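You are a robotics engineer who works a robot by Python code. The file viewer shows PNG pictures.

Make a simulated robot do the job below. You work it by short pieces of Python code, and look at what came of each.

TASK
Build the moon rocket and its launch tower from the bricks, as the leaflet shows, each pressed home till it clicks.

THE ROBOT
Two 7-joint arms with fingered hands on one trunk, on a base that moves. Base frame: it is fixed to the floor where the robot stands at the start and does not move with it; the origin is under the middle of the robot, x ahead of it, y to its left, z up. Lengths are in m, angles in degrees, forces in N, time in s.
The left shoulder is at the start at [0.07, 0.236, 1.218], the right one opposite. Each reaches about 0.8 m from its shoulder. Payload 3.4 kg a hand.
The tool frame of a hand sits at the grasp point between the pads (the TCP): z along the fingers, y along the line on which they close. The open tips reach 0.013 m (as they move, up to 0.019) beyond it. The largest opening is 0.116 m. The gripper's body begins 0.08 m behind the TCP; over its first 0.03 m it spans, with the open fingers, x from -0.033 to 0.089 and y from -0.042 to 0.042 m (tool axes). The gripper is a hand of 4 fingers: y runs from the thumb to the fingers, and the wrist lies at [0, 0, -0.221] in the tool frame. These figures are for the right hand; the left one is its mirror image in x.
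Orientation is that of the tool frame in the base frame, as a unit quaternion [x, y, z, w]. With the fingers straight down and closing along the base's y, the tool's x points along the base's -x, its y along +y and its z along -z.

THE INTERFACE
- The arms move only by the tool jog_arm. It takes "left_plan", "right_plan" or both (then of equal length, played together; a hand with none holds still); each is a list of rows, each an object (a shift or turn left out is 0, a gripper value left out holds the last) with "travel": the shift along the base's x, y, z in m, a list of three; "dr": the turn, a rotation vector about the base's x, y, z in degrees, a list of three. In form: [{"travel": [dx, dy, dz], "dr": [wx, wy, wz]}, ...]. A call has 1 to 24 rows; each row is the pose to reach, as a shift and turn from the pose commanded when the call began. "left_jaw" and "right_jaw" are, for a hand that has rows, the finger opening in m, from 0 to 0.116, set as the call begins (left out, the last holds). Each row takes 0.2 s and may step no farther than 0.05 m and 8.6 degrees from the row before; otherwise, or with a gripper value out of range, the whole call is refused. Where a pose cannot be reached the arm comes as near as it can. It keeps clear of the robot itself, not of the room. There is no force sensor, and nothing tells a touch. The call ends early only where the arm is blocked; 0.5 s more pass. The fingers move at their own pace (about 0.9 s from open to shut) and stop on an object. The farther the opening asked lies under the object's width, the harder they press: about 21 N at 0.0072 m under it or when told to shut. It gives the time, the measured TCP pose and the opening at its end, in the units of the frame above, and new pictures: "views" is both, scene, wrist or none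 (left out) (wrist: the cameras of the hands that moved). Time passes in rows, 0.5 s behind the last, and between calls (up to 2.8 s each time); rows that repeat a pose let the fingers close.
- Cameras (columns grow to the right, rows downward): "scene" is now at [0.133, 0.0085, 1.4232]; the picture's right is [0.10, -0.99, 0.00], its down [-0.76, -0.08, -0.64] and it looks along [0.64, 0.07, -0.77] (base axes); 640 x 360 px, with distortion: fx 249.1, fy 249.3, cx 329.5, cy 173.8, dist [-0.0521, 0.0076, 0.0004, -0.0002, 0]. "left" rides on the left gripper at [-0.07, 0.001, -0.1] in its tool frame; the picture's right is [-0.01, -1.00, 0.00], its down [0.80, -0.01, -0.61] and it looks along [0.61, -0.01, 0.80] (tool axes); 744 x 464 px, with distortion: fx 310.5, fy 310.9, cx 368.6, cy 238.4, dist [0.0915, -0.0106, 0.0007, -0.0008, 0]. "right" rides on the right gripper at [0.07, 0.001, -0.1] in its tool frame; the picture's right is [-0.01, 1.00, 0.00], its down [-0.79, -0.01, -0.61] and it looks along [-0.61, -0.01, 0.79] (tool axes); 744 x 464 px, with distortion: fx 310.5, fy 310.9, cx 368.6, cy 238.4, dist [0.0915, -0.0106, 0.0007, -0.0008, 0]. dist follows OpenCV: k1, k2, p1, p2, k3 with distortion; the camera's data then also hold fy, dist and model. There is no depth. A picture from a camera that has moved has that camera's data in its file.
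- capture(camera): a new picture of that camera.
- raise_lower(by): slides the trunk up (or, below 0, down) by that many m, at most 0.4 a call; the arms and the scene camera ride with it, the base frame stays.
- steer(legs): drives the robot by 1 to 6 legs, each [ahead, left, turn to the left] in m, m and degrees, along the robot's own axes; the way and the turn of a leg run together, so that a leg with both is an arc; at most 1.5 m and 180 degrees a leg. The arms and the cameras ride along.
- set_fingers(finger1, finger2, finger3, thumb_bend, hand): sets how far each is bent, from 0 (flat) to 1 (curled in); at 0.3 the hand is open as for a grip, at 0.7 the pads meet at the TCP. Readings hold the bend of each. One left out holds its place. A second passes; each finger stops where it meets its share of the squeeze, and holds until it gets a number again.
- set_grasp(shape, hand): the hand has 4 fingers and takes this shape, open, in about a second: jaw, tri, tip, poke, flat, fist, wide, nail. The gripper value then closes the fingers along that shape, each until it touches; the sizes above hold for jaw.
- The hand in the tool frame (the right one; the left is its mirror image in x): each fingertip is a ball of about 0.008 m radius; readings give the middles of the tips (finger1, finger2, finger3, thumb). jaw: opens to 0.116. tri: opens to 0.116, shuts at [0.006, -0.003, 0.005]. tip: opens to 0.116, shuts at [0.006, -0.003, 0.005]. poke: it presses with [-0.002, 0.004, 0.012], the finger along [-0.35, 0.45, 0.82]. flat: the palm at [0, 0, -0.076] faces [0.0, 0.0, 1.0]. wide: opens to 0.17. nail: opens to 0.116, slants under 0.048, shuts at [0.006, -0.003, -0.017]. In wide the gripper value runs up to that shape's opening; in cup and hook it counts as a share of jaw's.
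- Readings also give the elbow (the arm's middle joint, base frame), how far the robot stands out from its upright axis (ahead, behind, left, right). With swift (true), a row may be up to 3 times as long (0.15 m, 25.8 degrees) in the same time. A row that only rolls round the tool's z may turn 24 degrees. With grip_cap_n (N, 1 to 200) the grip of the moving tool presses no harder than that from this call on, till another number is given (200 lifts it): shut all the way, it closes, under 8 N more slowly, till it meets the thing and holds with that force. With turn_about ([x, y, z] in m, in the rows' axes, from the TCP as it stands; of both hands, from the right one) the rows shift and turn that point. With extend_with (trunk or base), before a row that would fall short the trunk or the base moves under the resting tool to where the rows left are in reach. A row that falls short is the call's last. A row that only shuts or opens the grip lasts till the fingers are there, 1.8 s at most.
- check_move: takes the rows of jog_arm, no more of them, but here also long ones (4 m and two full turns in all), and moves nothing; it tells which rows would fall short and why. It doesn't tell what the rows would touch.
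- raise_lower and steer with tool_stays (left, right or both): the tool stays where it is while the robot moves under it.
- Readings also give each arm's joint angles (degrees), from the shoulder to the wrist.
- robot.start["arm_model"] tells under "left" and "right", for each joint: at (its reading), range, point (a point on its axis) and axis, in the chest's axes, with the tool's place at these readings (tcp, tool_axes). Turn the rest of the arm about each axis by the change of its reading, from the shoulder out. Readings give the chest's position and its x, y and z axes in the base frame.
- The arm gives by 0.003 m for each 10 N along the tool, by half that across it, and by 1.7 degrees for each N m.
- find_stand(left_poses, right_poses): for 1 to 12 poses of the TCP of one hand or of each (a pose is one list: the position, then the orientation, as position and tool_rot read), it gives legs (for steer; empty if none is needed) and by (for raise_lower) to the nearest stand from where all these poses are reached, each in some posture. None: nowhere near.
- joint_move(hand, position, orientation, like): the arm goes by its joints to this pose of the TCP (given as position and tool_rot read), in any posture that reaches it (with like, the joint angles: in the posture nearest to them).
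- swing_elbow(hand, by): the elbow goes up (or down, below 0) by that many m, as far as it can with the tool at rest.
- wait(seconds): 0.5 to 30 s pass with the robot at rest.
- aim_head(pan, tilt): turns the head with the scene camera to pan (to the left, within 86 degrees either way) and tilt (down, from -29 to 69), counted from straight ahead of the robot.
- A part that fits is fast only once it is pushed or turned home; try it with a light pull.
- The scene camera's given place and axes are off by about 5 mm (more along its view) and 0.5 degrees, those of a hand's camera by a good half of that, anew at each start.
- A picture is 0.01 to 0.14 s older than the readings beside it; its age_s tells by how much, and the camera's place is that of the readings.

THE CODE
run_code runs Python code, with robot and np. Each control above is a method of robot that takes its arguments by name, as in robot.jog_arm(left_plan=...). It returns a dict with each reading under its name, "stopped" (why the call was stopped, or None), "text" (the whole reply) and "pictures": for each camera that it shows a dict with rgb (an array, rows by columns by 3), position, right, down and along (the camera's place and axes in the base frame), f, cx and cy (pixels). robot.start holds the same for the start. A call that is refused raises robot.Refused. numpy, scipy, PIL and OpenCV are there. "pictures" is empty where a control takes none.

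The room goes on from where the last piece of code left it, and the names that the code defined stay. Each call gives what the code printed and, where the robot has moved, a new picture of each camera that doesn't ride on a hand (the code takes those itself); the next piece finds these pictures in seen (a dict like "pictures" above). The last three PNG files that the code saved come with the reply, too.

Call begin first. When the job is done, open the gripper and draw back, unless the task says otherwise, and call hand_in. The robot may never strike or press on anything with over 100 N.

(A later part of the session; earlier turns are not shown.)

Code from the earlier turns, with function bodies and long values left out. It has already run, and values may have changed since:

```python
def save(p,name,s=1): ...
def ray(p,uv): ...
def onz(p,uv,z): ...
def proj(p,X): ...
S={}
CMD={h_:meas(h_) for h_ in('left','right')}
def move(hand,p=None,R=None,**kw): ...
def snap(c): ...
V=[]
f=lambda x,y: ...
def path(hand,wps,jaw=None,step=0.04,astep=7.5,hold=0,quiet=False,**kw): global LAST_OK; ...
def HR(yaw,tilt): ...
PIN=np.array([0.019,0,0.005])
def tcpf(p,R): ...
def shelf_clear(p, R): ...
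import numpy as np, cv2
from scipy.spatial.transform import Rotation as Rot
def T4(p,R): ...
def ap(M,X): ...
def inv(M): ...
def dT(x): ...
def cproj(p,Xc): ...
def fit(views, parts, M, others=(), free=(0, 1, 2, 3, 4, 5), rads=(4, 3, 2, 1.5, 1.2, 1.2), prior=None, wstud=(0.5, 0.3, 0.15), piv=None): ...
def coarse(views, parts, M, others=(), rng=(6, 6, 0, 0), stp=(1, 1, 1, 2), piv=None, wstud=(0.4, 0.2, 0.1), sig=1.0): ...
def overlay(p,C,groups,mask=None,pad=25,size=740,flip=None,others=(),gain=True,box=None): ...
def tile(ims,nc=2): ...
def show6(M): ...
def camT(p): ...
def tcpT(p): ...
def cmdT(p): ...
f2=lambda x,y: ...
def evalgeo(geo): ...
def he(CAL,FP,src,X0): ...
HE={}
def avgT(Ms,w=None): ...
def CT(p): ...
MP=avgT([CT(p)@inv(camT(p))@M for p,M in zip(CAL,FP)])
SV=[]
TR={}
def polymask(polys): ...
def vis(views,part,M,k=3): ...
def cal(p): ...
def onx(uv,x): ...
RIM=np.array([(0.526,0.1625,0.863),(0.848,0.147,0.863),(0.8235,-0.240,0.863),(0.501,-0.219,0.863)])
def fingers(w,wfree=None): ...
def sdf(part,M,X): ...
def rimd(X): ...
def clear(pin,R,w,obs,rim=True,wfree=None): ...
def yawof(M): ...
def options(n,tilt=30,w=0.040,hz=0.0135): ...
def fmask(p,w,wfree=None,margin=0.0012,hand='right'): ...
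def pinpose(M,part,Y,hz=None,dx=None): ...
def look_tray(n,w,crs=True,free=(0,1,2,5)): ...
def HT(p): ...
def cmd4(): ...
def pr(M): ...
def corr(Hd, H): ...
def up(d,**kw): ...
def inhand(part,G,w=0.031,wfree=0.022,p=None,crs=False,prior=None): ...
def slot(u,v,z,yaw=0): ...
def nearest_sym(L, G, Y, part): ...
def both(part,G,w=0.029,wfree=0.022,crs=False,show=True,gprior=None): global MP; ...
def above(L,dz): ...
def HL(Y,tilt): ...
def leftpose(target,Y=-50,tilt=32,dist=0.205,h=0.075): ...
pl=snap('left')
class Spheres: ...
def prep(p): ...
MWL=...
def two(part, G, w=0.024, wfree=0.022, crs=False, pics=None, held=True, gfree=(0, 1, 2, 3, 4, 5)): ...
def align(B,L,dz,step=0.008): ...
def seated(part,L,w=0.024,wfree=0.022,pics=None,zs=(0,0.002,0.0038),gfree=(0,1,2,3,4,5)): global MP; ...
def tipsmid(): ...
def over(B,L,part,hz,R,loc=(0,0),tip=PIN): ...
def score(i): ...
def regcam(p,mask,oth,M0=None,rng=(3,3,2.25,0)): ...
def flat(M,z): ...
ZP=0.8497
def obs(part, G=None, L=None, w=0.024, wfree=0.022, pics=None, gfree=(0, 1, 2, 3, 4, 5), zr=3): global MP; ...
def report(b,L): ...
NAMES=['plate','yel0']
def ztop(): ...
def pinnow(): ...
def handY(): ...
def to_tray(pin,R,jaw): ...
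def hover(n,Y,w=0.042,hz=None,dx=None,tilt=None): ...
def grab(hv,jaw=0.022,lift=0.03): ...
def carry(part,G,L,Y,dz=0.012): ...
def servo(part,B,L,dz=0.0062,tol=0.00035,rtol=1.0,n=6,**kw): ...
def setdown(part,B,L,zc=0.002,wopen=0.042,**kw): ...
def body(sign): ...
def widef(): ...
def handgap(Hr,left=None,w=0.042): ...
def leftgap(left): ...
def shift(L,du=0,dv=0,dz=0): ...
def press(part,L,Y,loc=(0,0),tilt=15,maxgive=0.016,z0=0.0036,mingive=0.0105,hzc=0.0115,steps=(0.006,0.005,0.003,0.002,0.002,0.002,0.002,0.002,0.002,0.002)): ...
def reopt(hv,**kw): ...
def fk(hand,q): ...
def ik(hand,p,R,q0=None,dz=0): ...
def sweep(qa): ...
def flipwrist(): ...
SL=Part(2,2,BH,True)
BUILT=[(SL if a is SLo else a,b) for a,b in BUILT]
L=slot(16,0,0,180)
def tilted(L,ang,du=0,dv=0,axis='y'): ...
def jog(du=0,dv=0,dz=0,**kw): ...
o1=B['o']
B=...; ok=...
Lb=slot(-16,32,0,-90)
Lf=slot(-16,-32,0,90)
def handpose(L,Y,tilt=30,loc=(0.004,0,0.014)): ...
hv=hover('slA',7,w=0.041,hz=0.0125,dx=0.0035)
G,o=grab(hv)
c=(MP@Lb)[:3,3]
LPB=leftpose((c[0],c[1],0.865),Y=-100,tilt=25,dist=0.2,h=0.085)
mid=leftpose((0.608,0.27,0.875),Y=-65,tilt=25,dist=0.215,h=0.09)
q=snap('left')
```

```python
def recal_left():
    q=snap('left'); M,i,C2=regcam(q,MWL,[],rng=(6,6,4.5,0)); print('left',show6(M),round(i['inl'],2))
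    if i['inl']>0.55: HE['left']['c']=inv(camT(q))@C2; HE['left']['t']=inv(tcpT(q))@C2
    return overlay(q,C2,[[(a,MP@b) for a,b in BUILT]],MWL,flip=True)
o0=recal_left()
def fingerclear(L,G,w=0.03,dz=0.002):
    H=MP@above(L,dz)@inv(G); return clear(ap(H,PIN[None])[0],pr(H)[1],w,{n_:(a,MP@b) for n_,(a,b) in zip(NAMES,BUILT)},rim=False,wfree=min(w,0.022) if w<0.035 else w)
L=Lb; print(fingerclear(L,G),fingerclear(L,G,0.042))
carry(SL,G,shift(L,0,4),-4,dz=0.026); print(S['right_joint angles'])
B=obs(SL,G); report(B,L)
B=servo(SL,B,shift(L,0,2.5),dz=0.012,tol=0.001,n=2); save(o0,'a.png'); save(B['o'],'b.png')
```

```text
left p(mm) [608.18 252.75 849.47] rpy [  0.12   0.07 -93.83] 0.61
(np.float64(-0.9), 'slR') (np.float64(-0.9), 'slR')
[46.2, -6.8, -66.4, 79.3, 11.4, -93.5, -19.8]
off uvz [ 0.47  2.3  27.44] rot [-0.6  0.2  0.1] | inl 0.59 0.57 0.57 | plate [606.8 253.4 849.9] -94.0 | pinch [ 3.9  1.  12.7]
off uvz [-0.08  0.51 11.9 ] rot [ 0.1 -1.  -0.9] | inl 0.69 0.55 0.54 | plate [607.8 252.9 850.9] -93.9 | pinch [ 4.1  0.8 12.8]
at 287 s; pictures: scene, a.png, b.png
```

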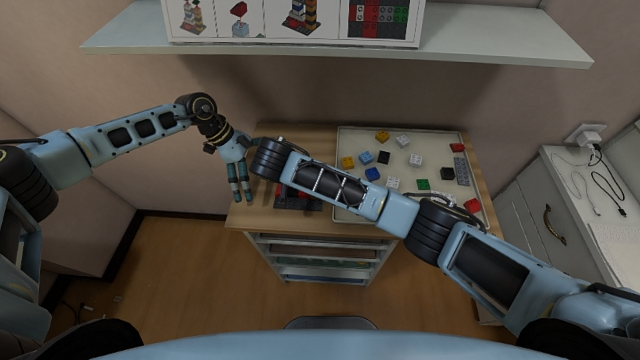

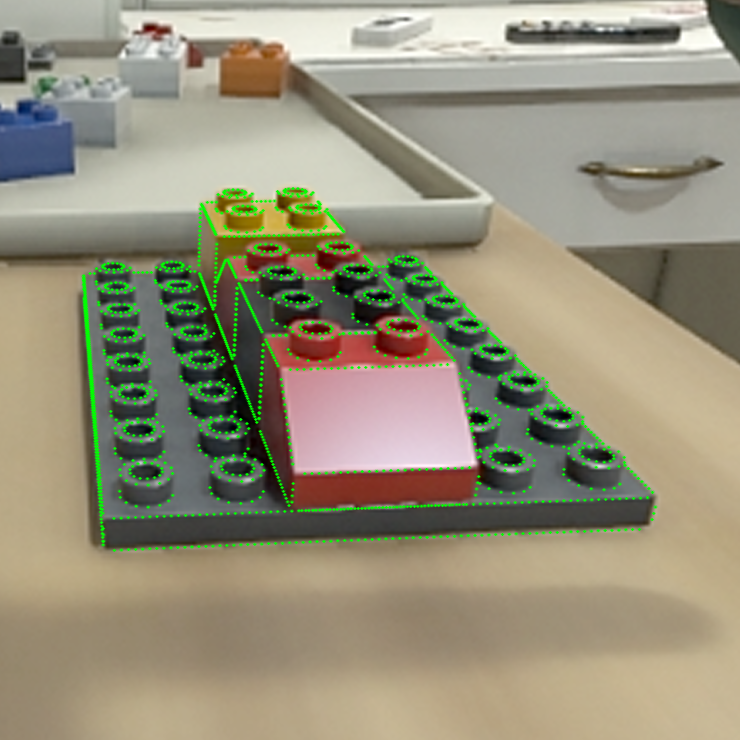

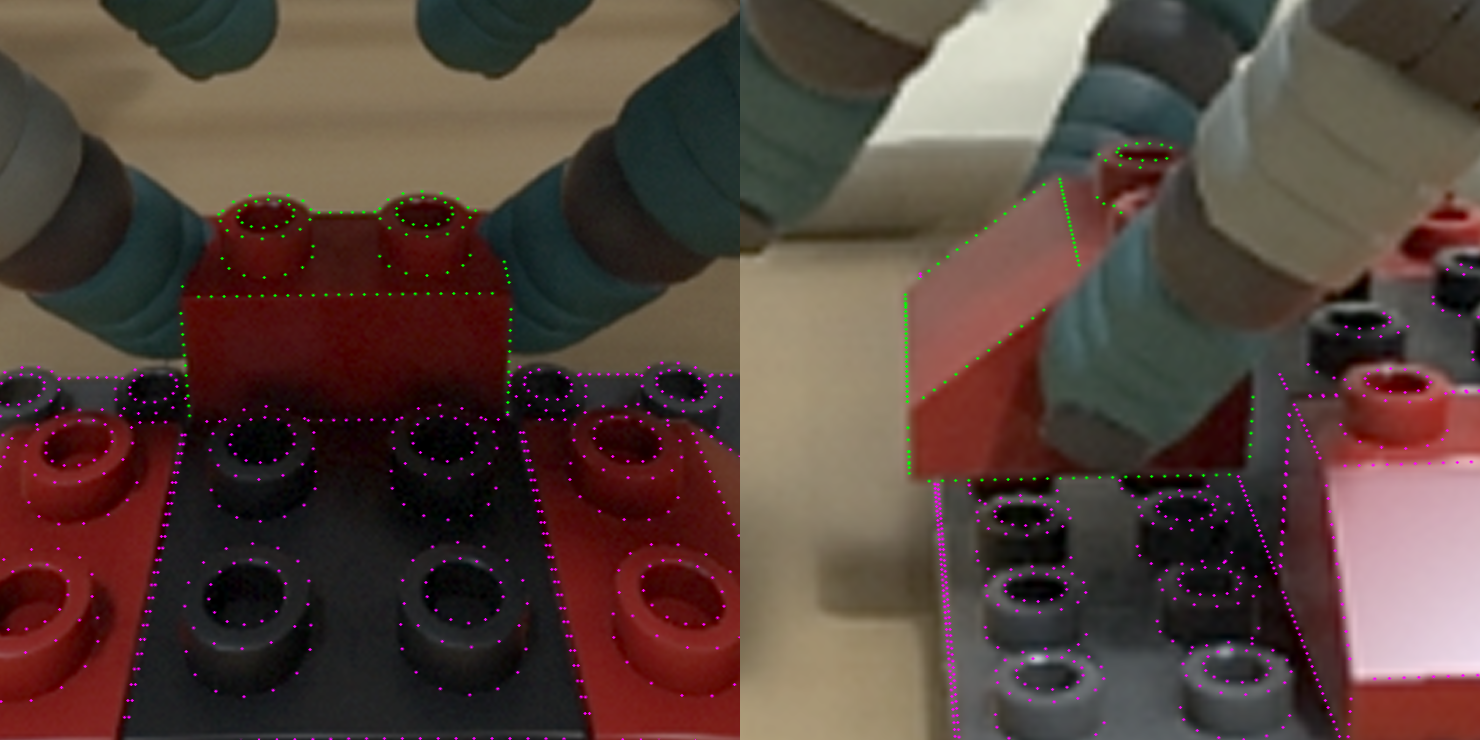

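```python
print(fingerclear(L,B['G'],dz=0.003))
B=servo(SL,B,L); o1=B['o']
B,ok=setdown(SL,B,L,zc=0.0028); print(ok); save(np.vstack([o1,B['o']]),'b.png')
```

```text
(np.float64(0.0), 'slL')
off uvz [-0.91  0.19  6.  ] rot [1.3 0.6 0.8] | inl 0.62 0.44 0.57 | plate [607.1 253.4 850.2] -93.8 | pinch [ 4.3  0.9 13. ]
off uvz [-0.59 -0.24  6.12] rot [ 0.9  0.3 -0.6] | inl 0.63 0.49 0.54 | plate [607.5 253.8 850.8] -93.8 | pinch [ 4.2  0.8 13. ]
off uvz [0.63 0.46 5.97] rot [-1.5 -0.1  0.3] | inl 0.58 0.49 0.56 | plate [606.8 253.6 849.8] -93.8 | pinch [ 4.4  0.9 12.8]
off uvz [-0.81  0.18  6.  ] rot [1.1 0.3 1.1] | inl 0.62 0.46 0.54 | plate [607.2 252.7 850.1] -93.9 | pinch [ 4.3  1.1 13. ]
off uvz [ 0.93 -0.44  6.36] rot [-0.6 -1.2 -1.9] | inl 0.64 0.48 0.54 | plate [607.3 253.2 849.8] -93.8 | pinch [ 4.1  0.7 12.9]
off uvz [-0.59  0.15  5.99] rot [1.2 1.5 2. ] | inl 0.64 0.47 0.55 | plate [607.5 253.3 849.5] -93.9 | pinch [ 4.2  1.1 12.9]
off uvz [-0.59  0.15  5.99] rot [1.2 1.5 2. ] | inl 0.64 0.47 0.55 | plate [607.5 253.3 849.5] -93.9 | pinch [ 4.2  1.1 12.9]
off uvz [-0.21  0.32  3.66] rot [0.6 0.4 0.4] | inl 0.58 0.45 0.56 | plate [606.9 253.3 850.3] -94.0 | pinch [ 4.3  0.9 12.7]
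off uvz [ 0.04 -0.02  3.61] rot [-0.2  0.5 -0.1] | inl 0.57 0.59 0.57 | plate [606.9 252.7 849.6] -94.0 | pinch [ 4.1  0.5 41.9]
True
at 295 s; pictures: scene, b.png
```

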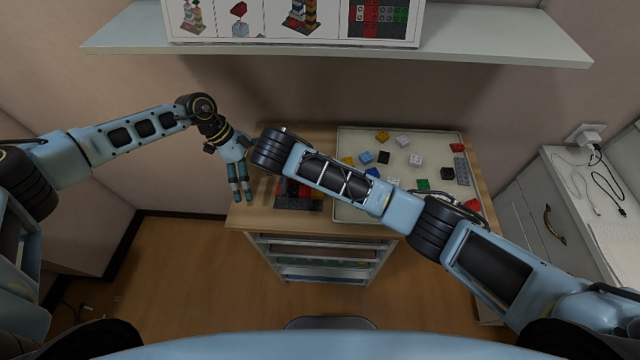

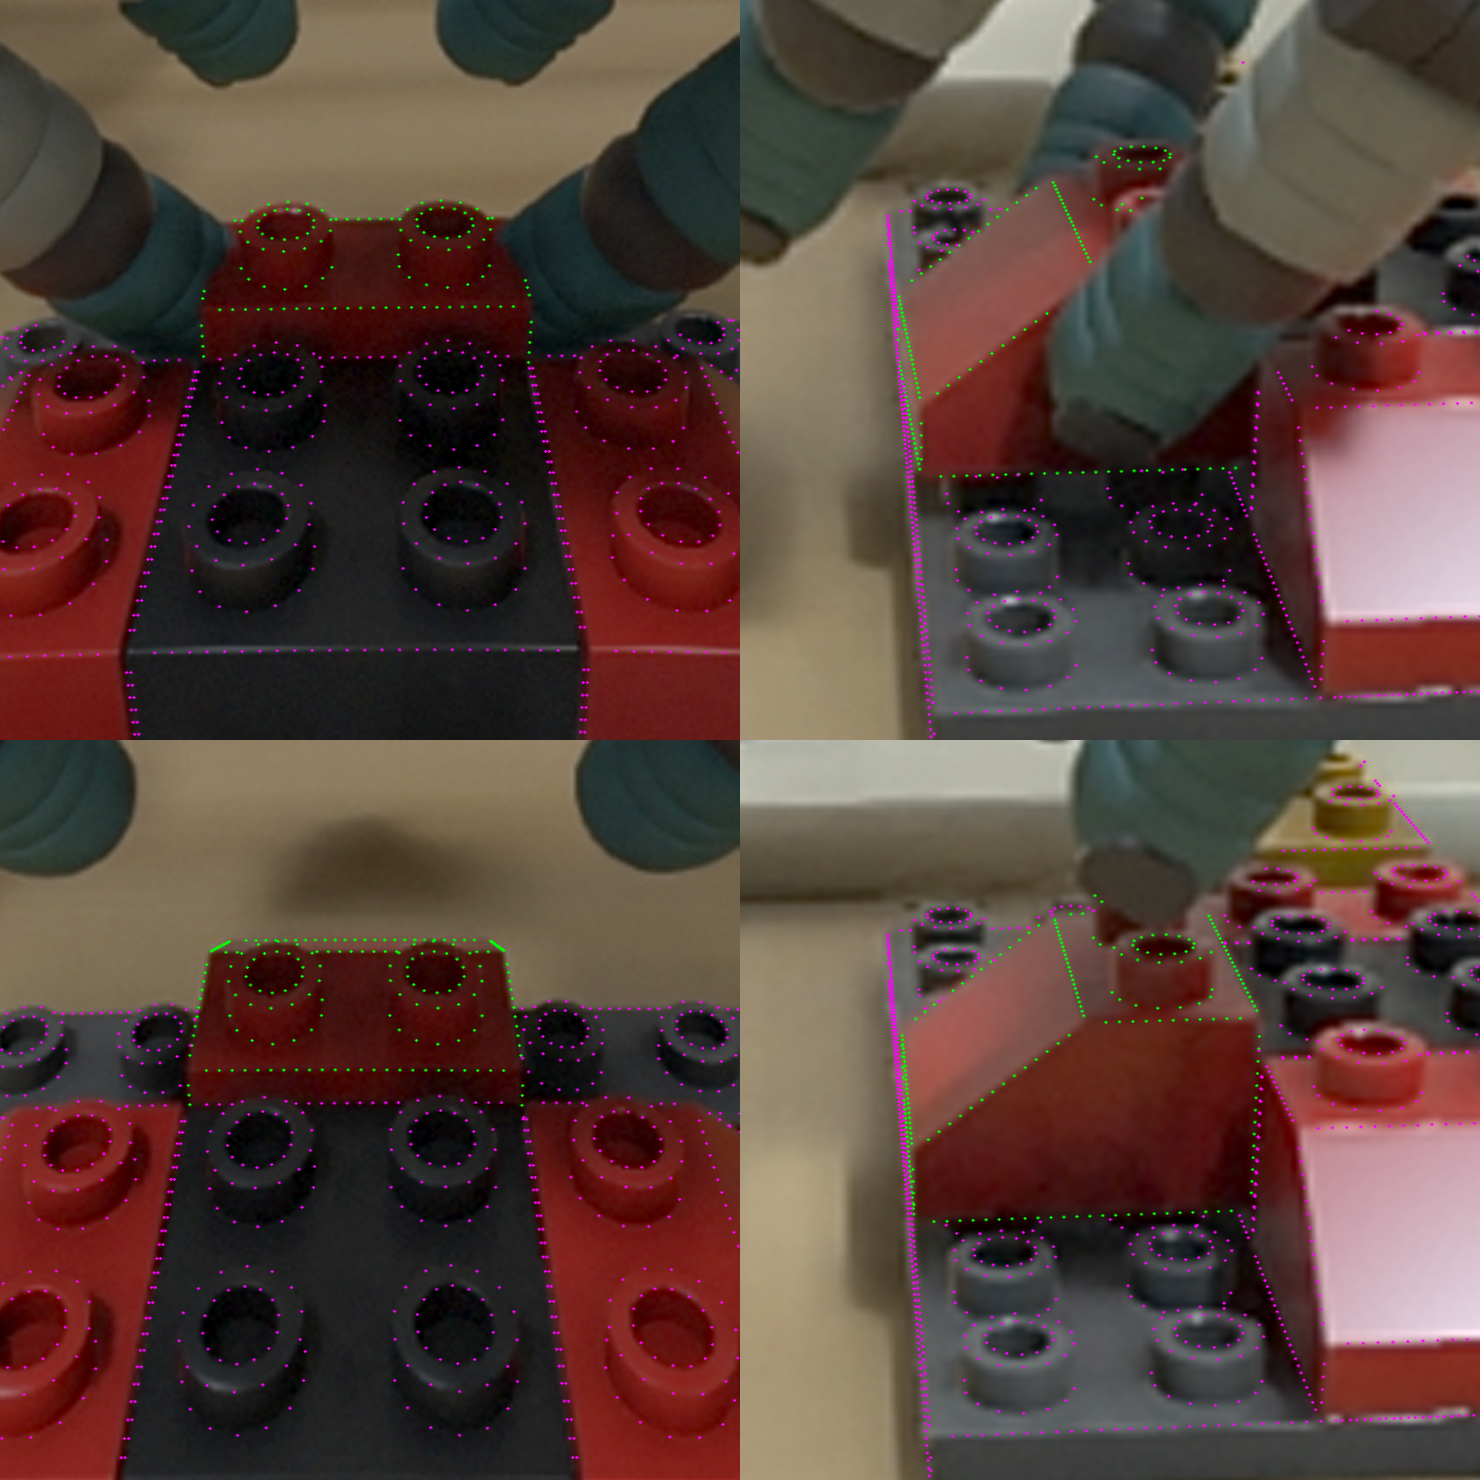

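```python
def servo(part,B,L,dz=0.0062,tol=0.0004,rtol=1.3,n=6,**kw):
    last=None
    for i in range(n):
        a,b=corr(B['M']@above(L,dz)@inv(B['G']),B['H'])
        if i>0:
            d,rv=last; R0=CMD['right'][1]; p0=CMD['right'][0]
            rw=-B['M'][:3,:3]@np.where(np.abs(rv)>0.8,rv*0.6,0); dR=Rot.from_rotvec(rw,degrees=True)
            c=p0+R0.apply(B['G'][:3,3])
            b=dR*R0; a=c+dR.apply(p0-c)+0.75*(B['M'][:3,:3]@(np.array([0,0,dz])-d))
        a0=a.copy(); a0[2]=max(a[2],(a[2]+CMD['right'][0][2])/2)
        path('right',[(a0,b,0.008),(a,b,0.008)] if i==0 else [(a,b)],quiet=True,hold=1)
        B=obs(part,B['G'],zr=1.5,**kw); last=report(B,L)
        if np.abs(last[0][:2]).max()<tol and np.abs(last[1]).max()<rtol and abs(last[0][2]-dz)<0.0012: break
    return B
B,ok=press(SL,L,-4,loc=(0.0055,0),hzc=0.0135); print(ok); save(B['o'],'b.png')
```

```text
off uvz [-0.18  0.19  3.68] rot [0.6 0.8 0.1] | inl 0.58 0.63 0.57 | plate [607.5 252.8 849.3] -93.9 | pinch [ 5.6 -1.4 39.3]
off uvz [0.13 0.09 3.77] rot [ 0.3  0.  -0.2] | inl 0.60 0.61 0.57 | plate [606.9 252.3 850.2] -93.9 | pinch [ 5.3  1.5 35.9]
 dep 9 give [-1.7  2.1  5.4] off uvz [ 0.7  -0.43  2.  ] rot [ 0.6 -4.2 -1.4] | inl 0.65 0.58 0.56 | plate [606.6 252.4 850.2] -93.9 | pinch [ 5.6  2.  33.1]
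 dep 14 give [-1.8  1.1  8.2] off uvz [-0.35  0.24  0.35] rot [1.7 0.5 0.5] | inl 0.60 0.57 0.59 | plate [607.3 252.3 850.4] -93.9 | pinch [ 5.5  0.5 33.1]
 dep 17 give [-1.5  1.8 10.3] off uvz [ 0.31 -0.31 -0.03] rot [-0.7 -0.8 -0.9] | inl 0.65 0.56 0.57 | plate [607.3 252.9 850.8] -93.9 | pinch [ 5.7  0.6 32.9]
 dep 19 give [-1.7  1.9 12.2] off uvz [ 0.   -0.16  0.01] rot [-0.3 -0.2 -0.4] | inl 0.63 0.57 0.58 | plate [607.3 252.9 850.9] -93.9 | pinch [ 5.6  0.4 32.8]
off uvz [ 0.13  0.1  -0.03] rot [-0.3 -0.5 -0. ] | inl 0.65 0.64 0.59 | plate [606.4 252.4 850. ] -93.9 | pinch [ 6.   1.7 55.1]
True
at 304 s; pictures: scene, b.png
```

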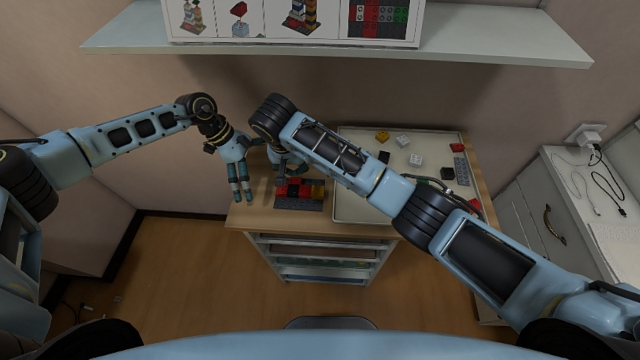

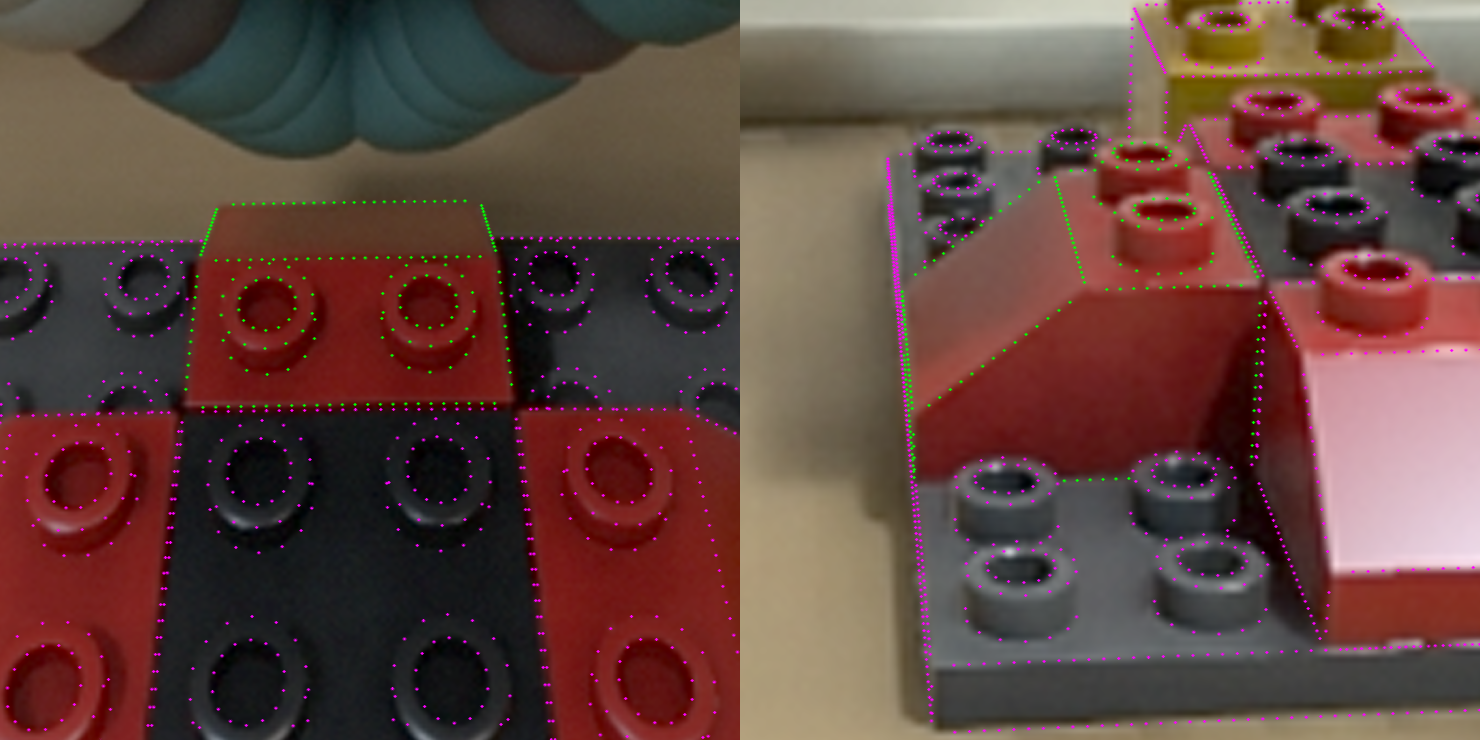

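```python
BUILT.append((SL,L)); NAMES.append('slBack')
hv=hover('slE',21,w=0.040,hz=0.021,dx=0.006,tilt=30); print(S['right_joint angles'])
p=hv['p']; C=CT(p); im=(255*(p['rgb']/255.)**0.7).astype(np.uint8); im=cv2.resize(im,None,fx=2,fy=2,interpolation=cv2.INTER_CUBIC)
for i in range(4):
    X=RIM[i]+np.linspace(0,1,120)[:,None]*(RIM[(i+1)%4]-RIM[i])
    for q in cproj(p,ap(inv(C),X)): cv2.circle(im,(int(q[0]*2+0.5),int(q[1]*2+0.5)),1,(0,255,0),-1)
save(im[::-1,::-1],'a.png'); save(hv['o'],'b.png')
```

```text
slE p(mm) [ 563.61 -198.67  852.56] rpy [ 0.    0.   20.85] moved [0.8 0.6 0.5] rms 0.24 inl 0.7
clear (np.float64(-0.3), 'rim')
[7.7, 100.5, -36.8, 122.2, 74.8, -30.7, -74.9]
at 309 s; pictures: scene, a.png, b.png
```

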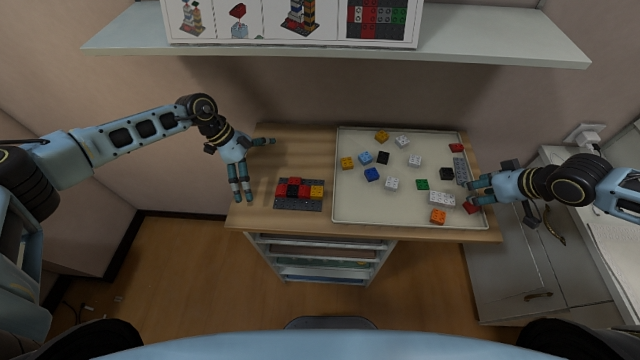

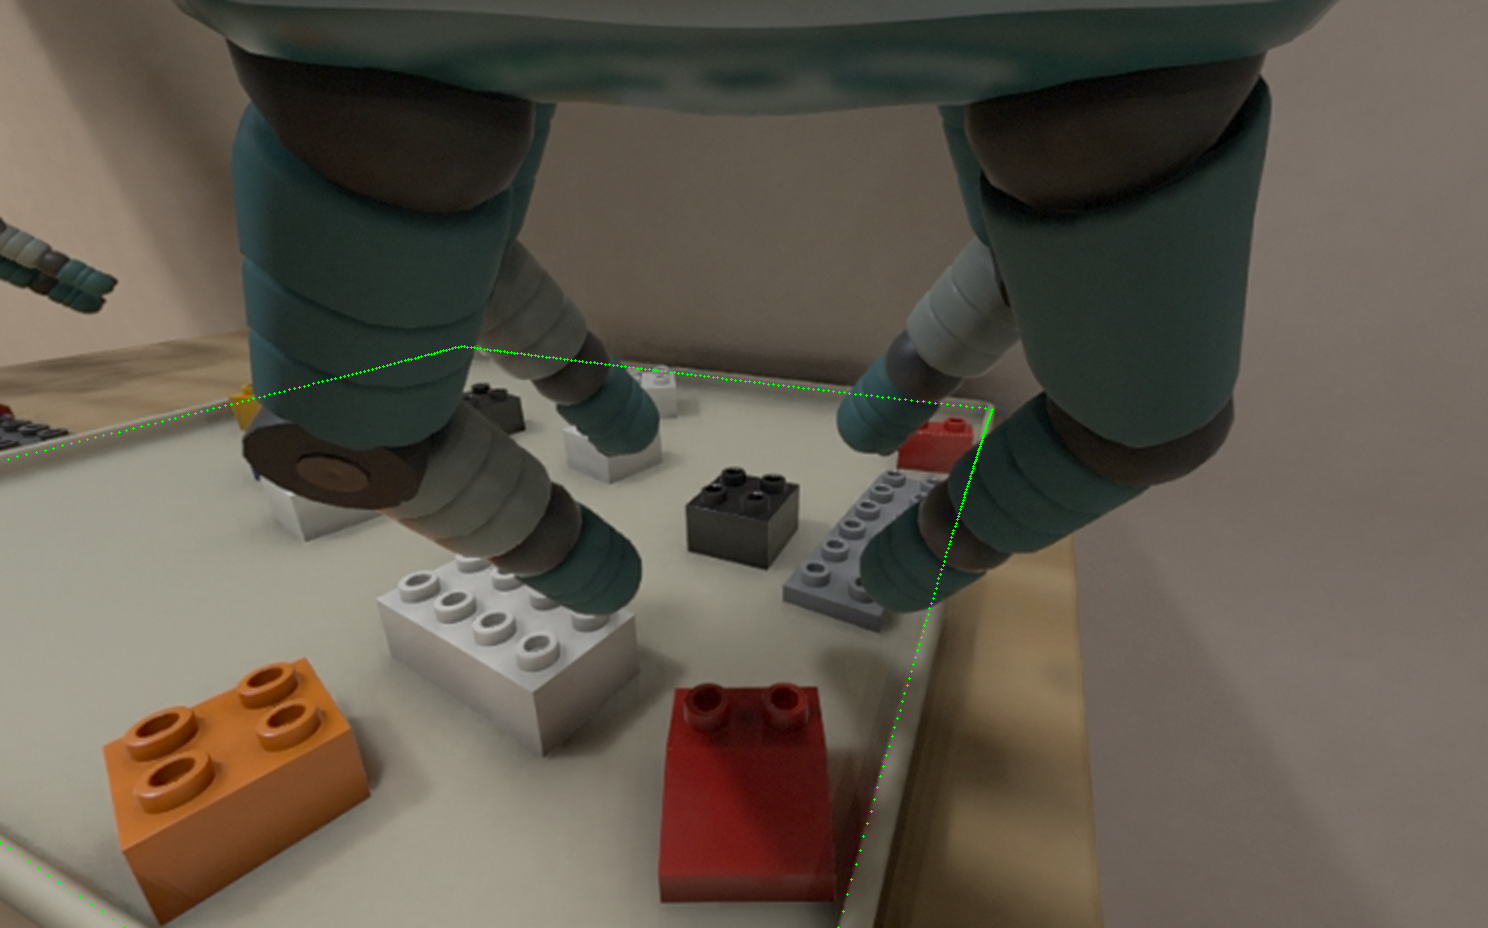

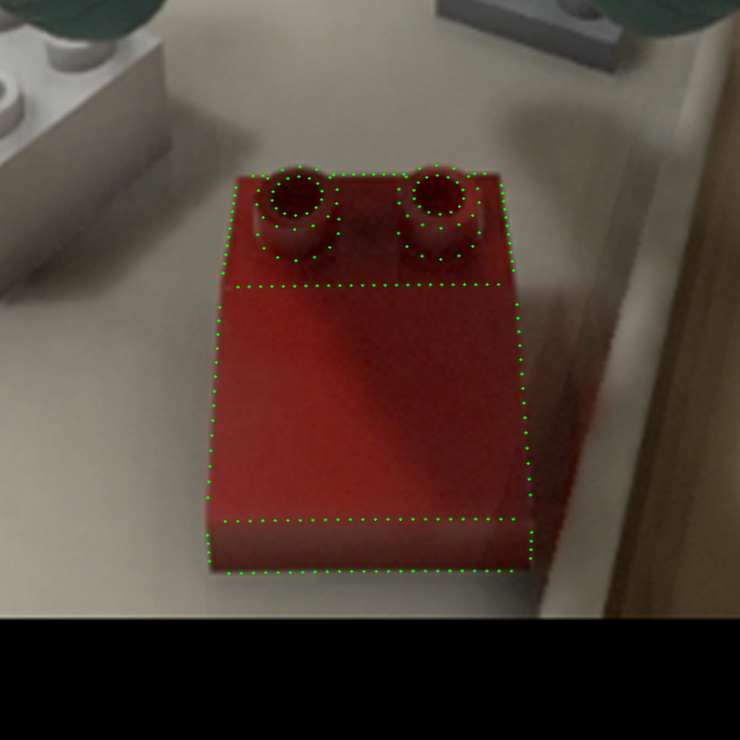

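```python
def plane(p,a,b):
    pc=cal(p); d=ray(pc,[a,b]); n=np.cross(d[0],d[1]); return n/np.linalg.norm(n),np.array(pc['position'])
# centre line of the right rim (bright top) in three pictures
pl_=[plane(p,f(858,905),f(930,625)),plane(V[0],f(1098,690),f(1020,405)),plane(SV[5],f2(1484-744,1263-928),f2(1440-744,1219-928))]
save(tile([cv2.resize(SV[5]['rgb'][::-1,::-1][230:430,544:744],None,fx=3.7,fy=3.7,interpolation=cv2.INTER_CUBIC),cv2.resize(SV[2]['rgb'][::-1,::-1][200:400,544:744],None,fx=3.7,fy=3.7,interpolation=cv2.INTER_CUBIC)]),'a.png')
for z in(0.860,0.862,0.864,0.866):
    print(z,[round(float(c[1]-(n[0]*(0.60-c[0])+n[2]*(z-c[2]))/n[1]),4) for n,c in pl_[:2]])
c=cal(pl); print(onz(c,f(1118,493),ZP))
X=onz(c,f(1118,493),ZP)
for h_ in(0.010,0.012,0.014): print(h_,(np.array([743,463])-proj(c,X+[0.002,-0.002,h_]))*2)
```

```text
0.86 [-0.2268, -0.231]
0.862 [-0.2271, -0.2299]
0.864 [-0.2273, -0.2289]
0.866 [-0.2276, -0.2279]
[0.526  0.1564 0.8497]
0.01 [1123.57    459.5364]
0.012 [1125.4659  453.7008]
0.014 [1127.3864  447.8068]
at 309 s; pictures: a.png
```

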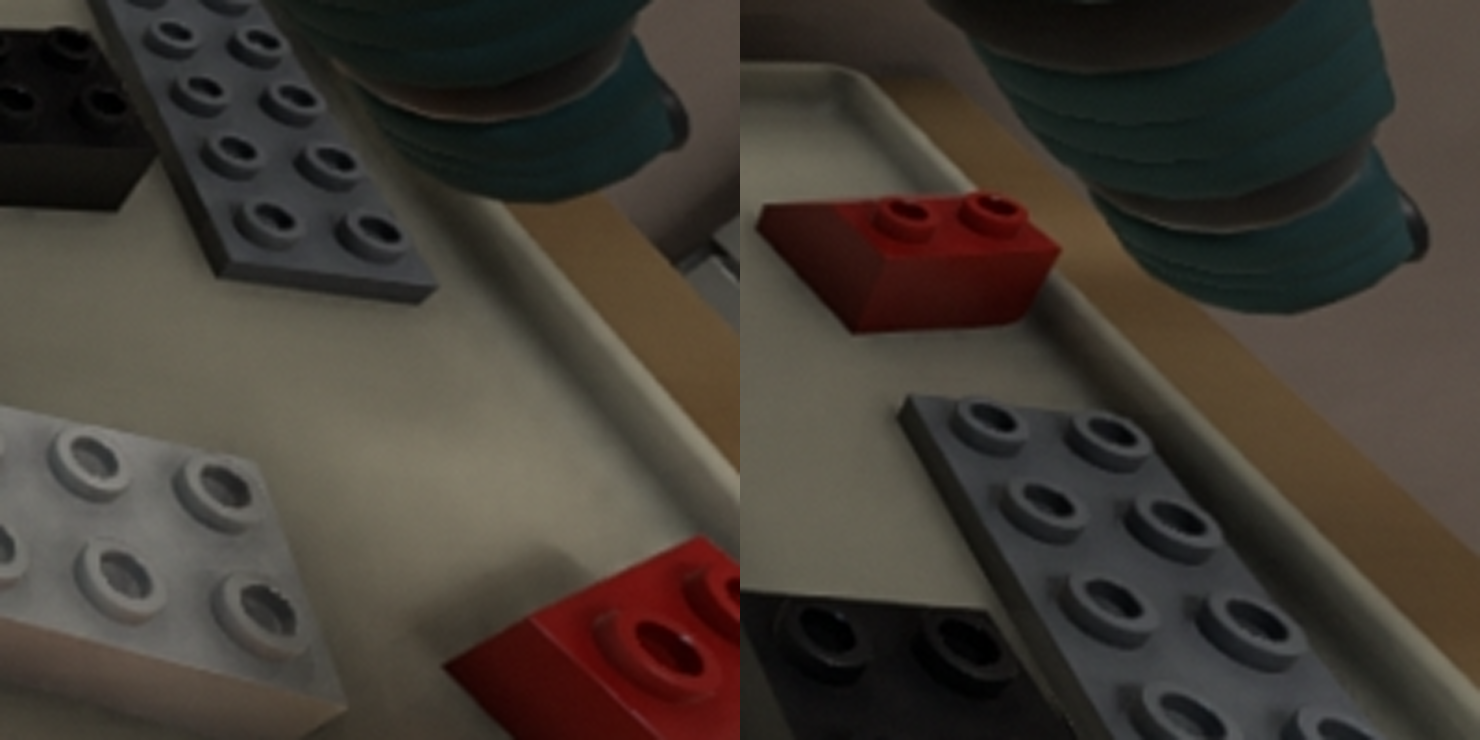

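```python
RIM[:,2]=0.8595; RIM[2:,1]-=0.002
for kw in[dict(hz=0.016,dx=0.007,w=0.037),dict(hz=0.015,dx=0.007,w=0.036),dict(hz=0.016,dx=0.006,w=0.036)]: h2=reopt(hv,**kw)
move('right',jaw=0.036,hold=2,quiet=True)
G,o=grab(h2,jaw=0.025); save(o,'b.png')
```

```text
{'hz': 0.016, 'dx': 0.007, 'w': 0.037} (np.float64(-0.6), 'rim')
{'hz': 0.015, 'dx': 0.007, 'w': 0.036} (np.float64(-1.2), 'rim')
{'hz': 0.016, 'dx': 0.006, 'w': 0.036} (np.float64(-0.6), 'rim')
slE p(mm) [ 563.26 -198.01  853.4 ] rpy [ 0.    0.   20.68] moved [-0.3  0.7  0.8] rms 0.2 inl 0.76
slE p(mm) [ 562.98 -197.68  853.81] rpy [ 0.    0.   21.32] moved [-0.3  0.3  0.4] rms 0.22 inl 0.73
slE p(mm) [ 562.93 -197.22  852.8 ] rpy [ 0.    0.   21.47] moved [-0.   0.5 -1. ] rms 0.24 inl 0.7
[[0.0186, 0.0219, 0.0048], [-0.0183, 0.015, 0.0031], [-0.0193, -0.0161, 0.0042], [0.0189, -0.0225, 0.0047]] 0.0254
in hand: pinch in brick [ 5.69 -0.72 13.27] world p(mm) [ 561.55 -198.57  882.89] rpy [-0.13 -0.67 21.45] rms 0.26 inl 0.66 sd [0.26 0.06 0.22 0.73 0.59 0.56]
at 317 s; pictures: scene, b.png
```

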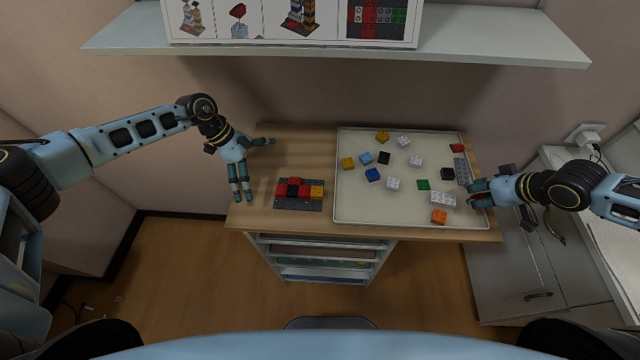

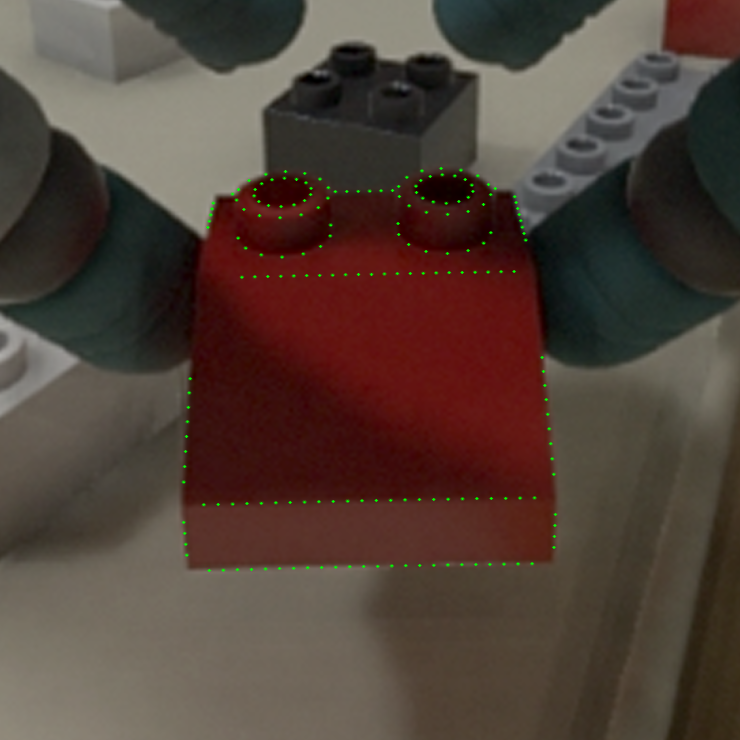

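```python
TR.pop('slE'); L=Lf; print(fingerclear(L,G),fingerclear(L,G,0.042))
c=(MP@Lf)[:3,3]; LPF=leftpose((c[0],c[1],0.865),Y=-82,tilt=25,dist=0.205,h=0.085)
move('left',*LPF,step=0.03); o0=recal_left()
carry(SL,G,shift(L,0,-4),-4,dz=0.026); print(S['right_joint angles'])
kw=dict(w=0.028,wfree=0.016)
B=obs(SL,G,**kw); report(B,L)
B=servo(SL,B,shift(L,0,-2.5),dz=0.012,tol=0.001,n=2,**kw); o1=B['o']
B=servo(SL,B,L,**kw); save(np.vstack([o1,B['o']]),'b.png')
```

```text
(np.float64(2.0), 'slR') (np.float64(2.0), 'slR')
left at [0.5613 0.3673 0.8905] err mm [-0.8 -1.6  1.5] deg [ 0.04  0.03 -0.03] w 0.1693 t 319.2
left p(mm) [607.15 252.2  850.61] rpy [ -0.04  -0.04 -93.98] 0.68
[39.0, -5.8, -68.6, 90.4, 6.4, -100.4, -16.5]
off uvz [-0.95 -5.14 25.74] rot [0.1 1.7 0.7] | inl 0.64 0.53 0.66 | plate [608.2 252.4 849.5] -94.0 | pinch [ 6.4 -0.7 13.5]
off uvz [ 0.49 -0.25 12.78] rot [ 0.8 -1.  -0.4] | inl 0.73 0.52 0.66 | plate [607.4 251.9 849.7] -94.0 | pinch [ 6.5 -0.8 13.2]
off uvz [0.78 0.27 5.99] rot [-0.3  0.  -0.2] | inl 0.73 0.49 0.69 | plate [607.8 252.2 849.3] -94.1 | pinch [ 6.5 -0.7 13.2]
off uvz [0.74 0.28 5.96] rot [-0.2 -0.2 -0.3] | inl 0.71 0.51 0.69 | plate [607.8 252.2 849.3] -94.1 | pinch [ 6.4 -0.7 13.3]
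off uvz [-0.27  0.27  6.32] rot [-0.  -0.2 -0.3] | inl 0.73 0.49 0.69 | plate [607.4 253.1 849.2] -94.1 | pinch [ 6.4 -0.7 13.2]
at 329 s; pictures: scene, b.png
```

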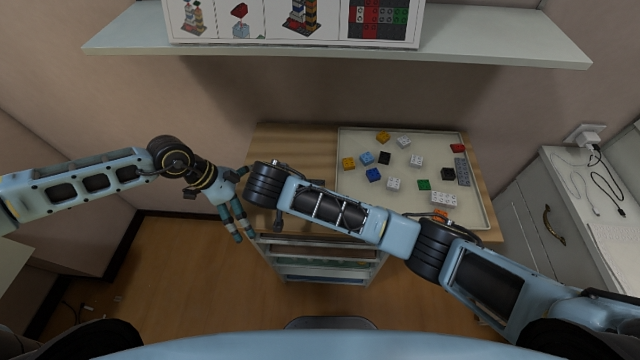

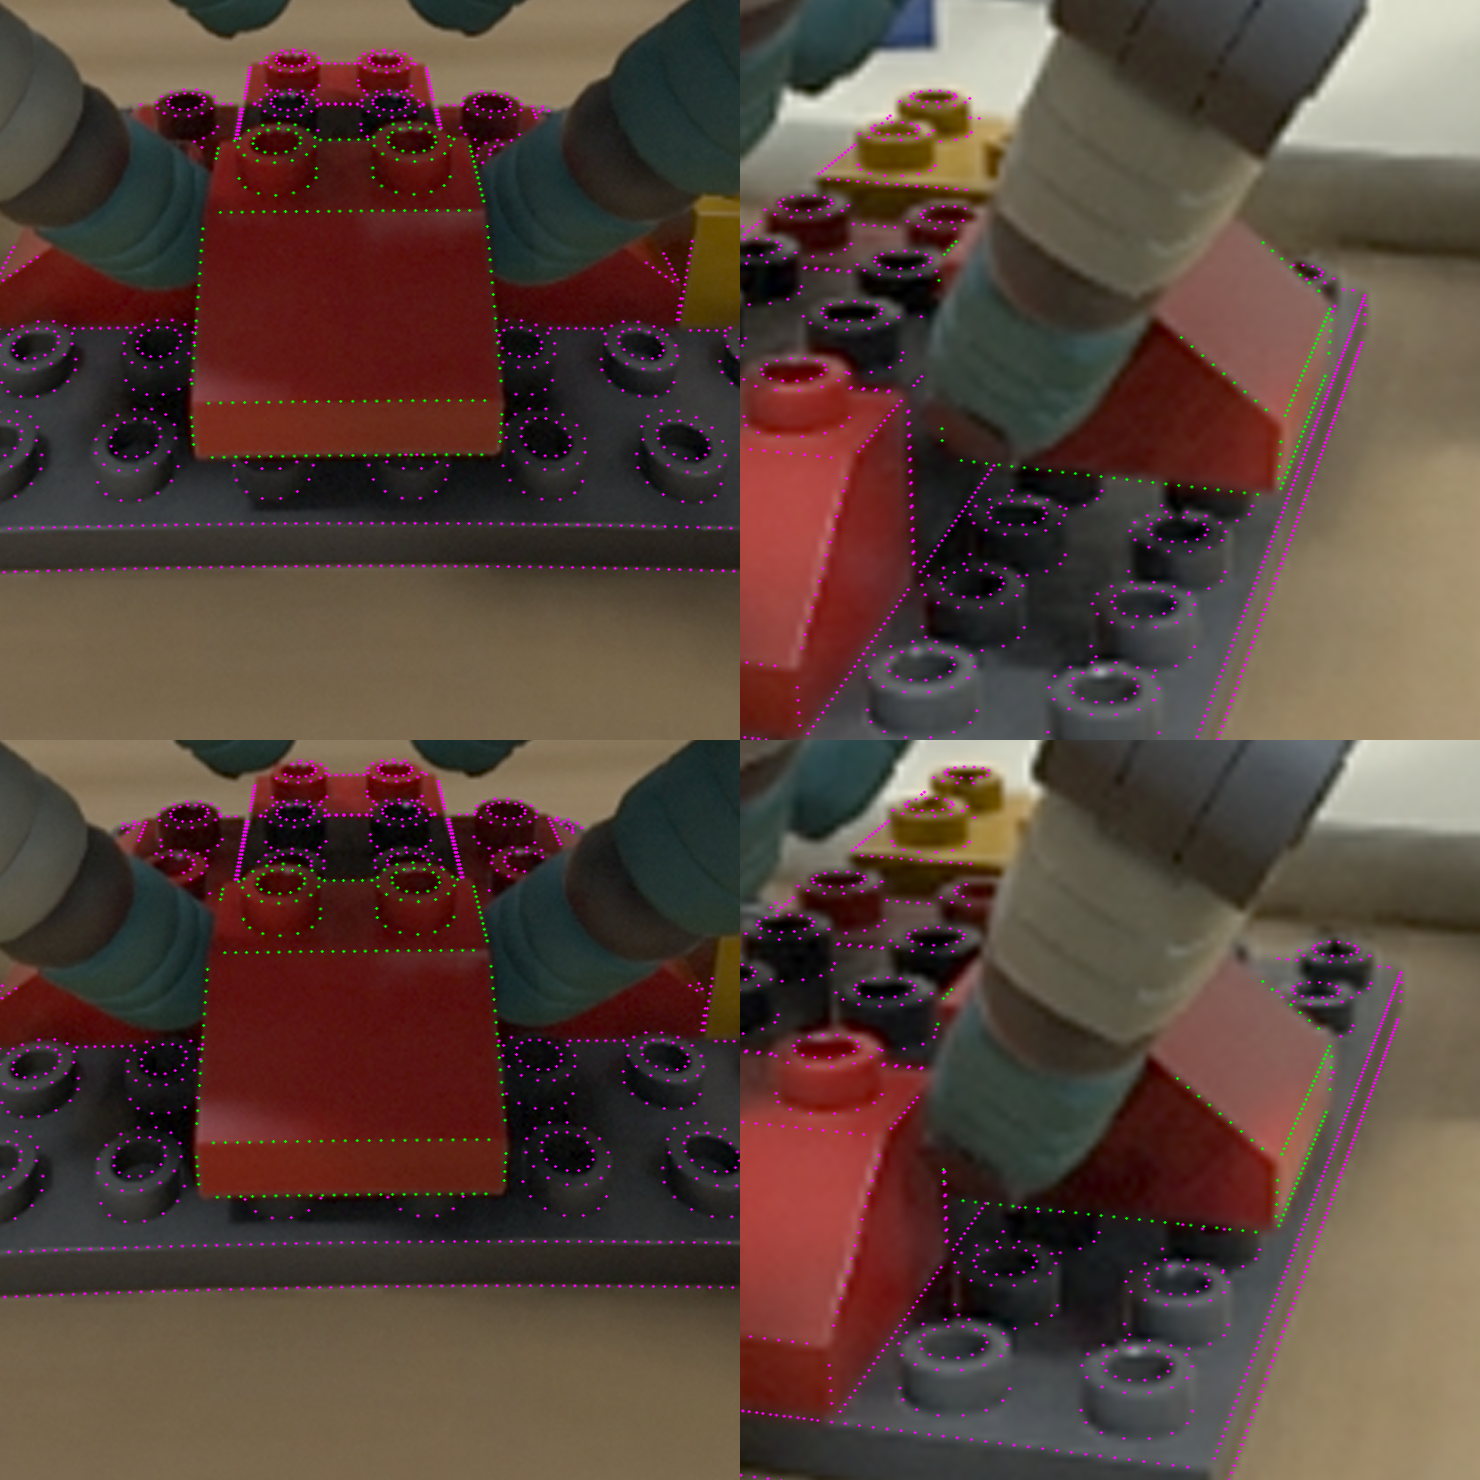

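```python
B,ok=setdown(SL,B,L,zc=0.0025,wopen=0.041,**kw); print(ok); o1=B['o']
if ok: B,ok=press(SL,L,-4,loc=(0.0055,0),hzc=0.0135); print(ok)
save(np.vstack([o1,B['o']]),'b.png')
```

```text
off uvz [-0.27  0.27  6.32] rot [-0.  -0.2 -0.3] | inl 0.73 0.49 0.69 | plate [607.4 253.1 849.2] -94.1 | pinch [ 6.4 -0.7 13.2]
off uvz [-0.09 -0.02  3.5 ] rot [ 0.5 -0.1  0.2] | inl 0.67 0.50 0.67 | plate [607.4 252.6 850.4] -94.2 | pinch [ 6.2 -0.7 12.8]
off uvz [0.02 0.07 3.56] rot [ 0.8 -0.4 -0.1] | inl 0.67 0.52 0.67 | plate [606.7 252.3 849.8] -94.2 | pinch [ 7.4 -1.  42.4]
True
off uvz [-0.02 -0.06  3.64] rot [-0.  -0.4  0. ] | inl 0.66 0.57 0.64 | plate [606.3 252.5 850.7] -94.1 | pinch [ 5.2 -0.8 40.5]
off uvz [-0.   -0.03  3.66] rot [-0.  -0.3 -0.1] | inl 0.70 0.58 0.65 | plate [606.3 252.8 850.6] -94.0 | pinch [ 5.   0.3 35.5]
off uvz [-0.01  0.    3.72] rot [ 0.4 -0.5 -0.1] | inl 0.68 0.59 0.65 | plate [606.2 252.3 850.4] -94.1 | pinch [ 5.4 -0.7 35.5]
 dep 9 give [0.8 0.3 3.3] off uvz [ 0.07 -0.05  2.53] rot [-1.9 -1.7 -0.2] | inl 0.67 0.59 0.64 | plate [606.6 252.5 849.9] -94.2 | pinch [ 4.5 -2.  31.9]
 dep 14 give [ 0.6 -0.5  6.6] off uvz [-0.05 -0.    0.46] rot [-0.9 -0.1  0. ] | inl 0.66 0.55 0.64 | plate [607.1 252.6 850.3] -94.1 | pinch [ 4.7 -1.7 31.5]
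 dep 17 give [-0.  -0.   9.2] off uvz [-0.07  0.    0.1 ] rot [-0.1  0.   0. ] | inl 0.65 0.56 0.65 | plate [607.1 252.5 849.9] -94.1 | pinch [ 4.7 -1.4 31.3]
 dep 19 give [-0.4 -0.5 10.2] off uvz [-0.07 -0.06  0.09] rot [-0.4 -0.1 -0.1] | inl 0.68 0.58 0.67 | plate [607.  252.2 849.5] -94.1 | pinch [ 4.6 -1.4 31.1]
 dep 21 give [-0.7 -0.5 12. ] off uvz [-0.11 -0.06  0.11] rot [-0.2 -0.   0.1] | inl 0.67 0.57 0.65 | plate [606.9 252.2 850.5] -94.1 | pinch [ 4.5 -1.6 30.8]
off uvz [-0.01 -0.07  0.03] rot [-0.6 -0.1  0. ] | inl 0.68 0.59 0.66 | plate [609.6 254.5 850.3] -94.3 | pinch [ 3.  -2.1 54.9]
True
at 342 s; pictures: scene, b.png
```

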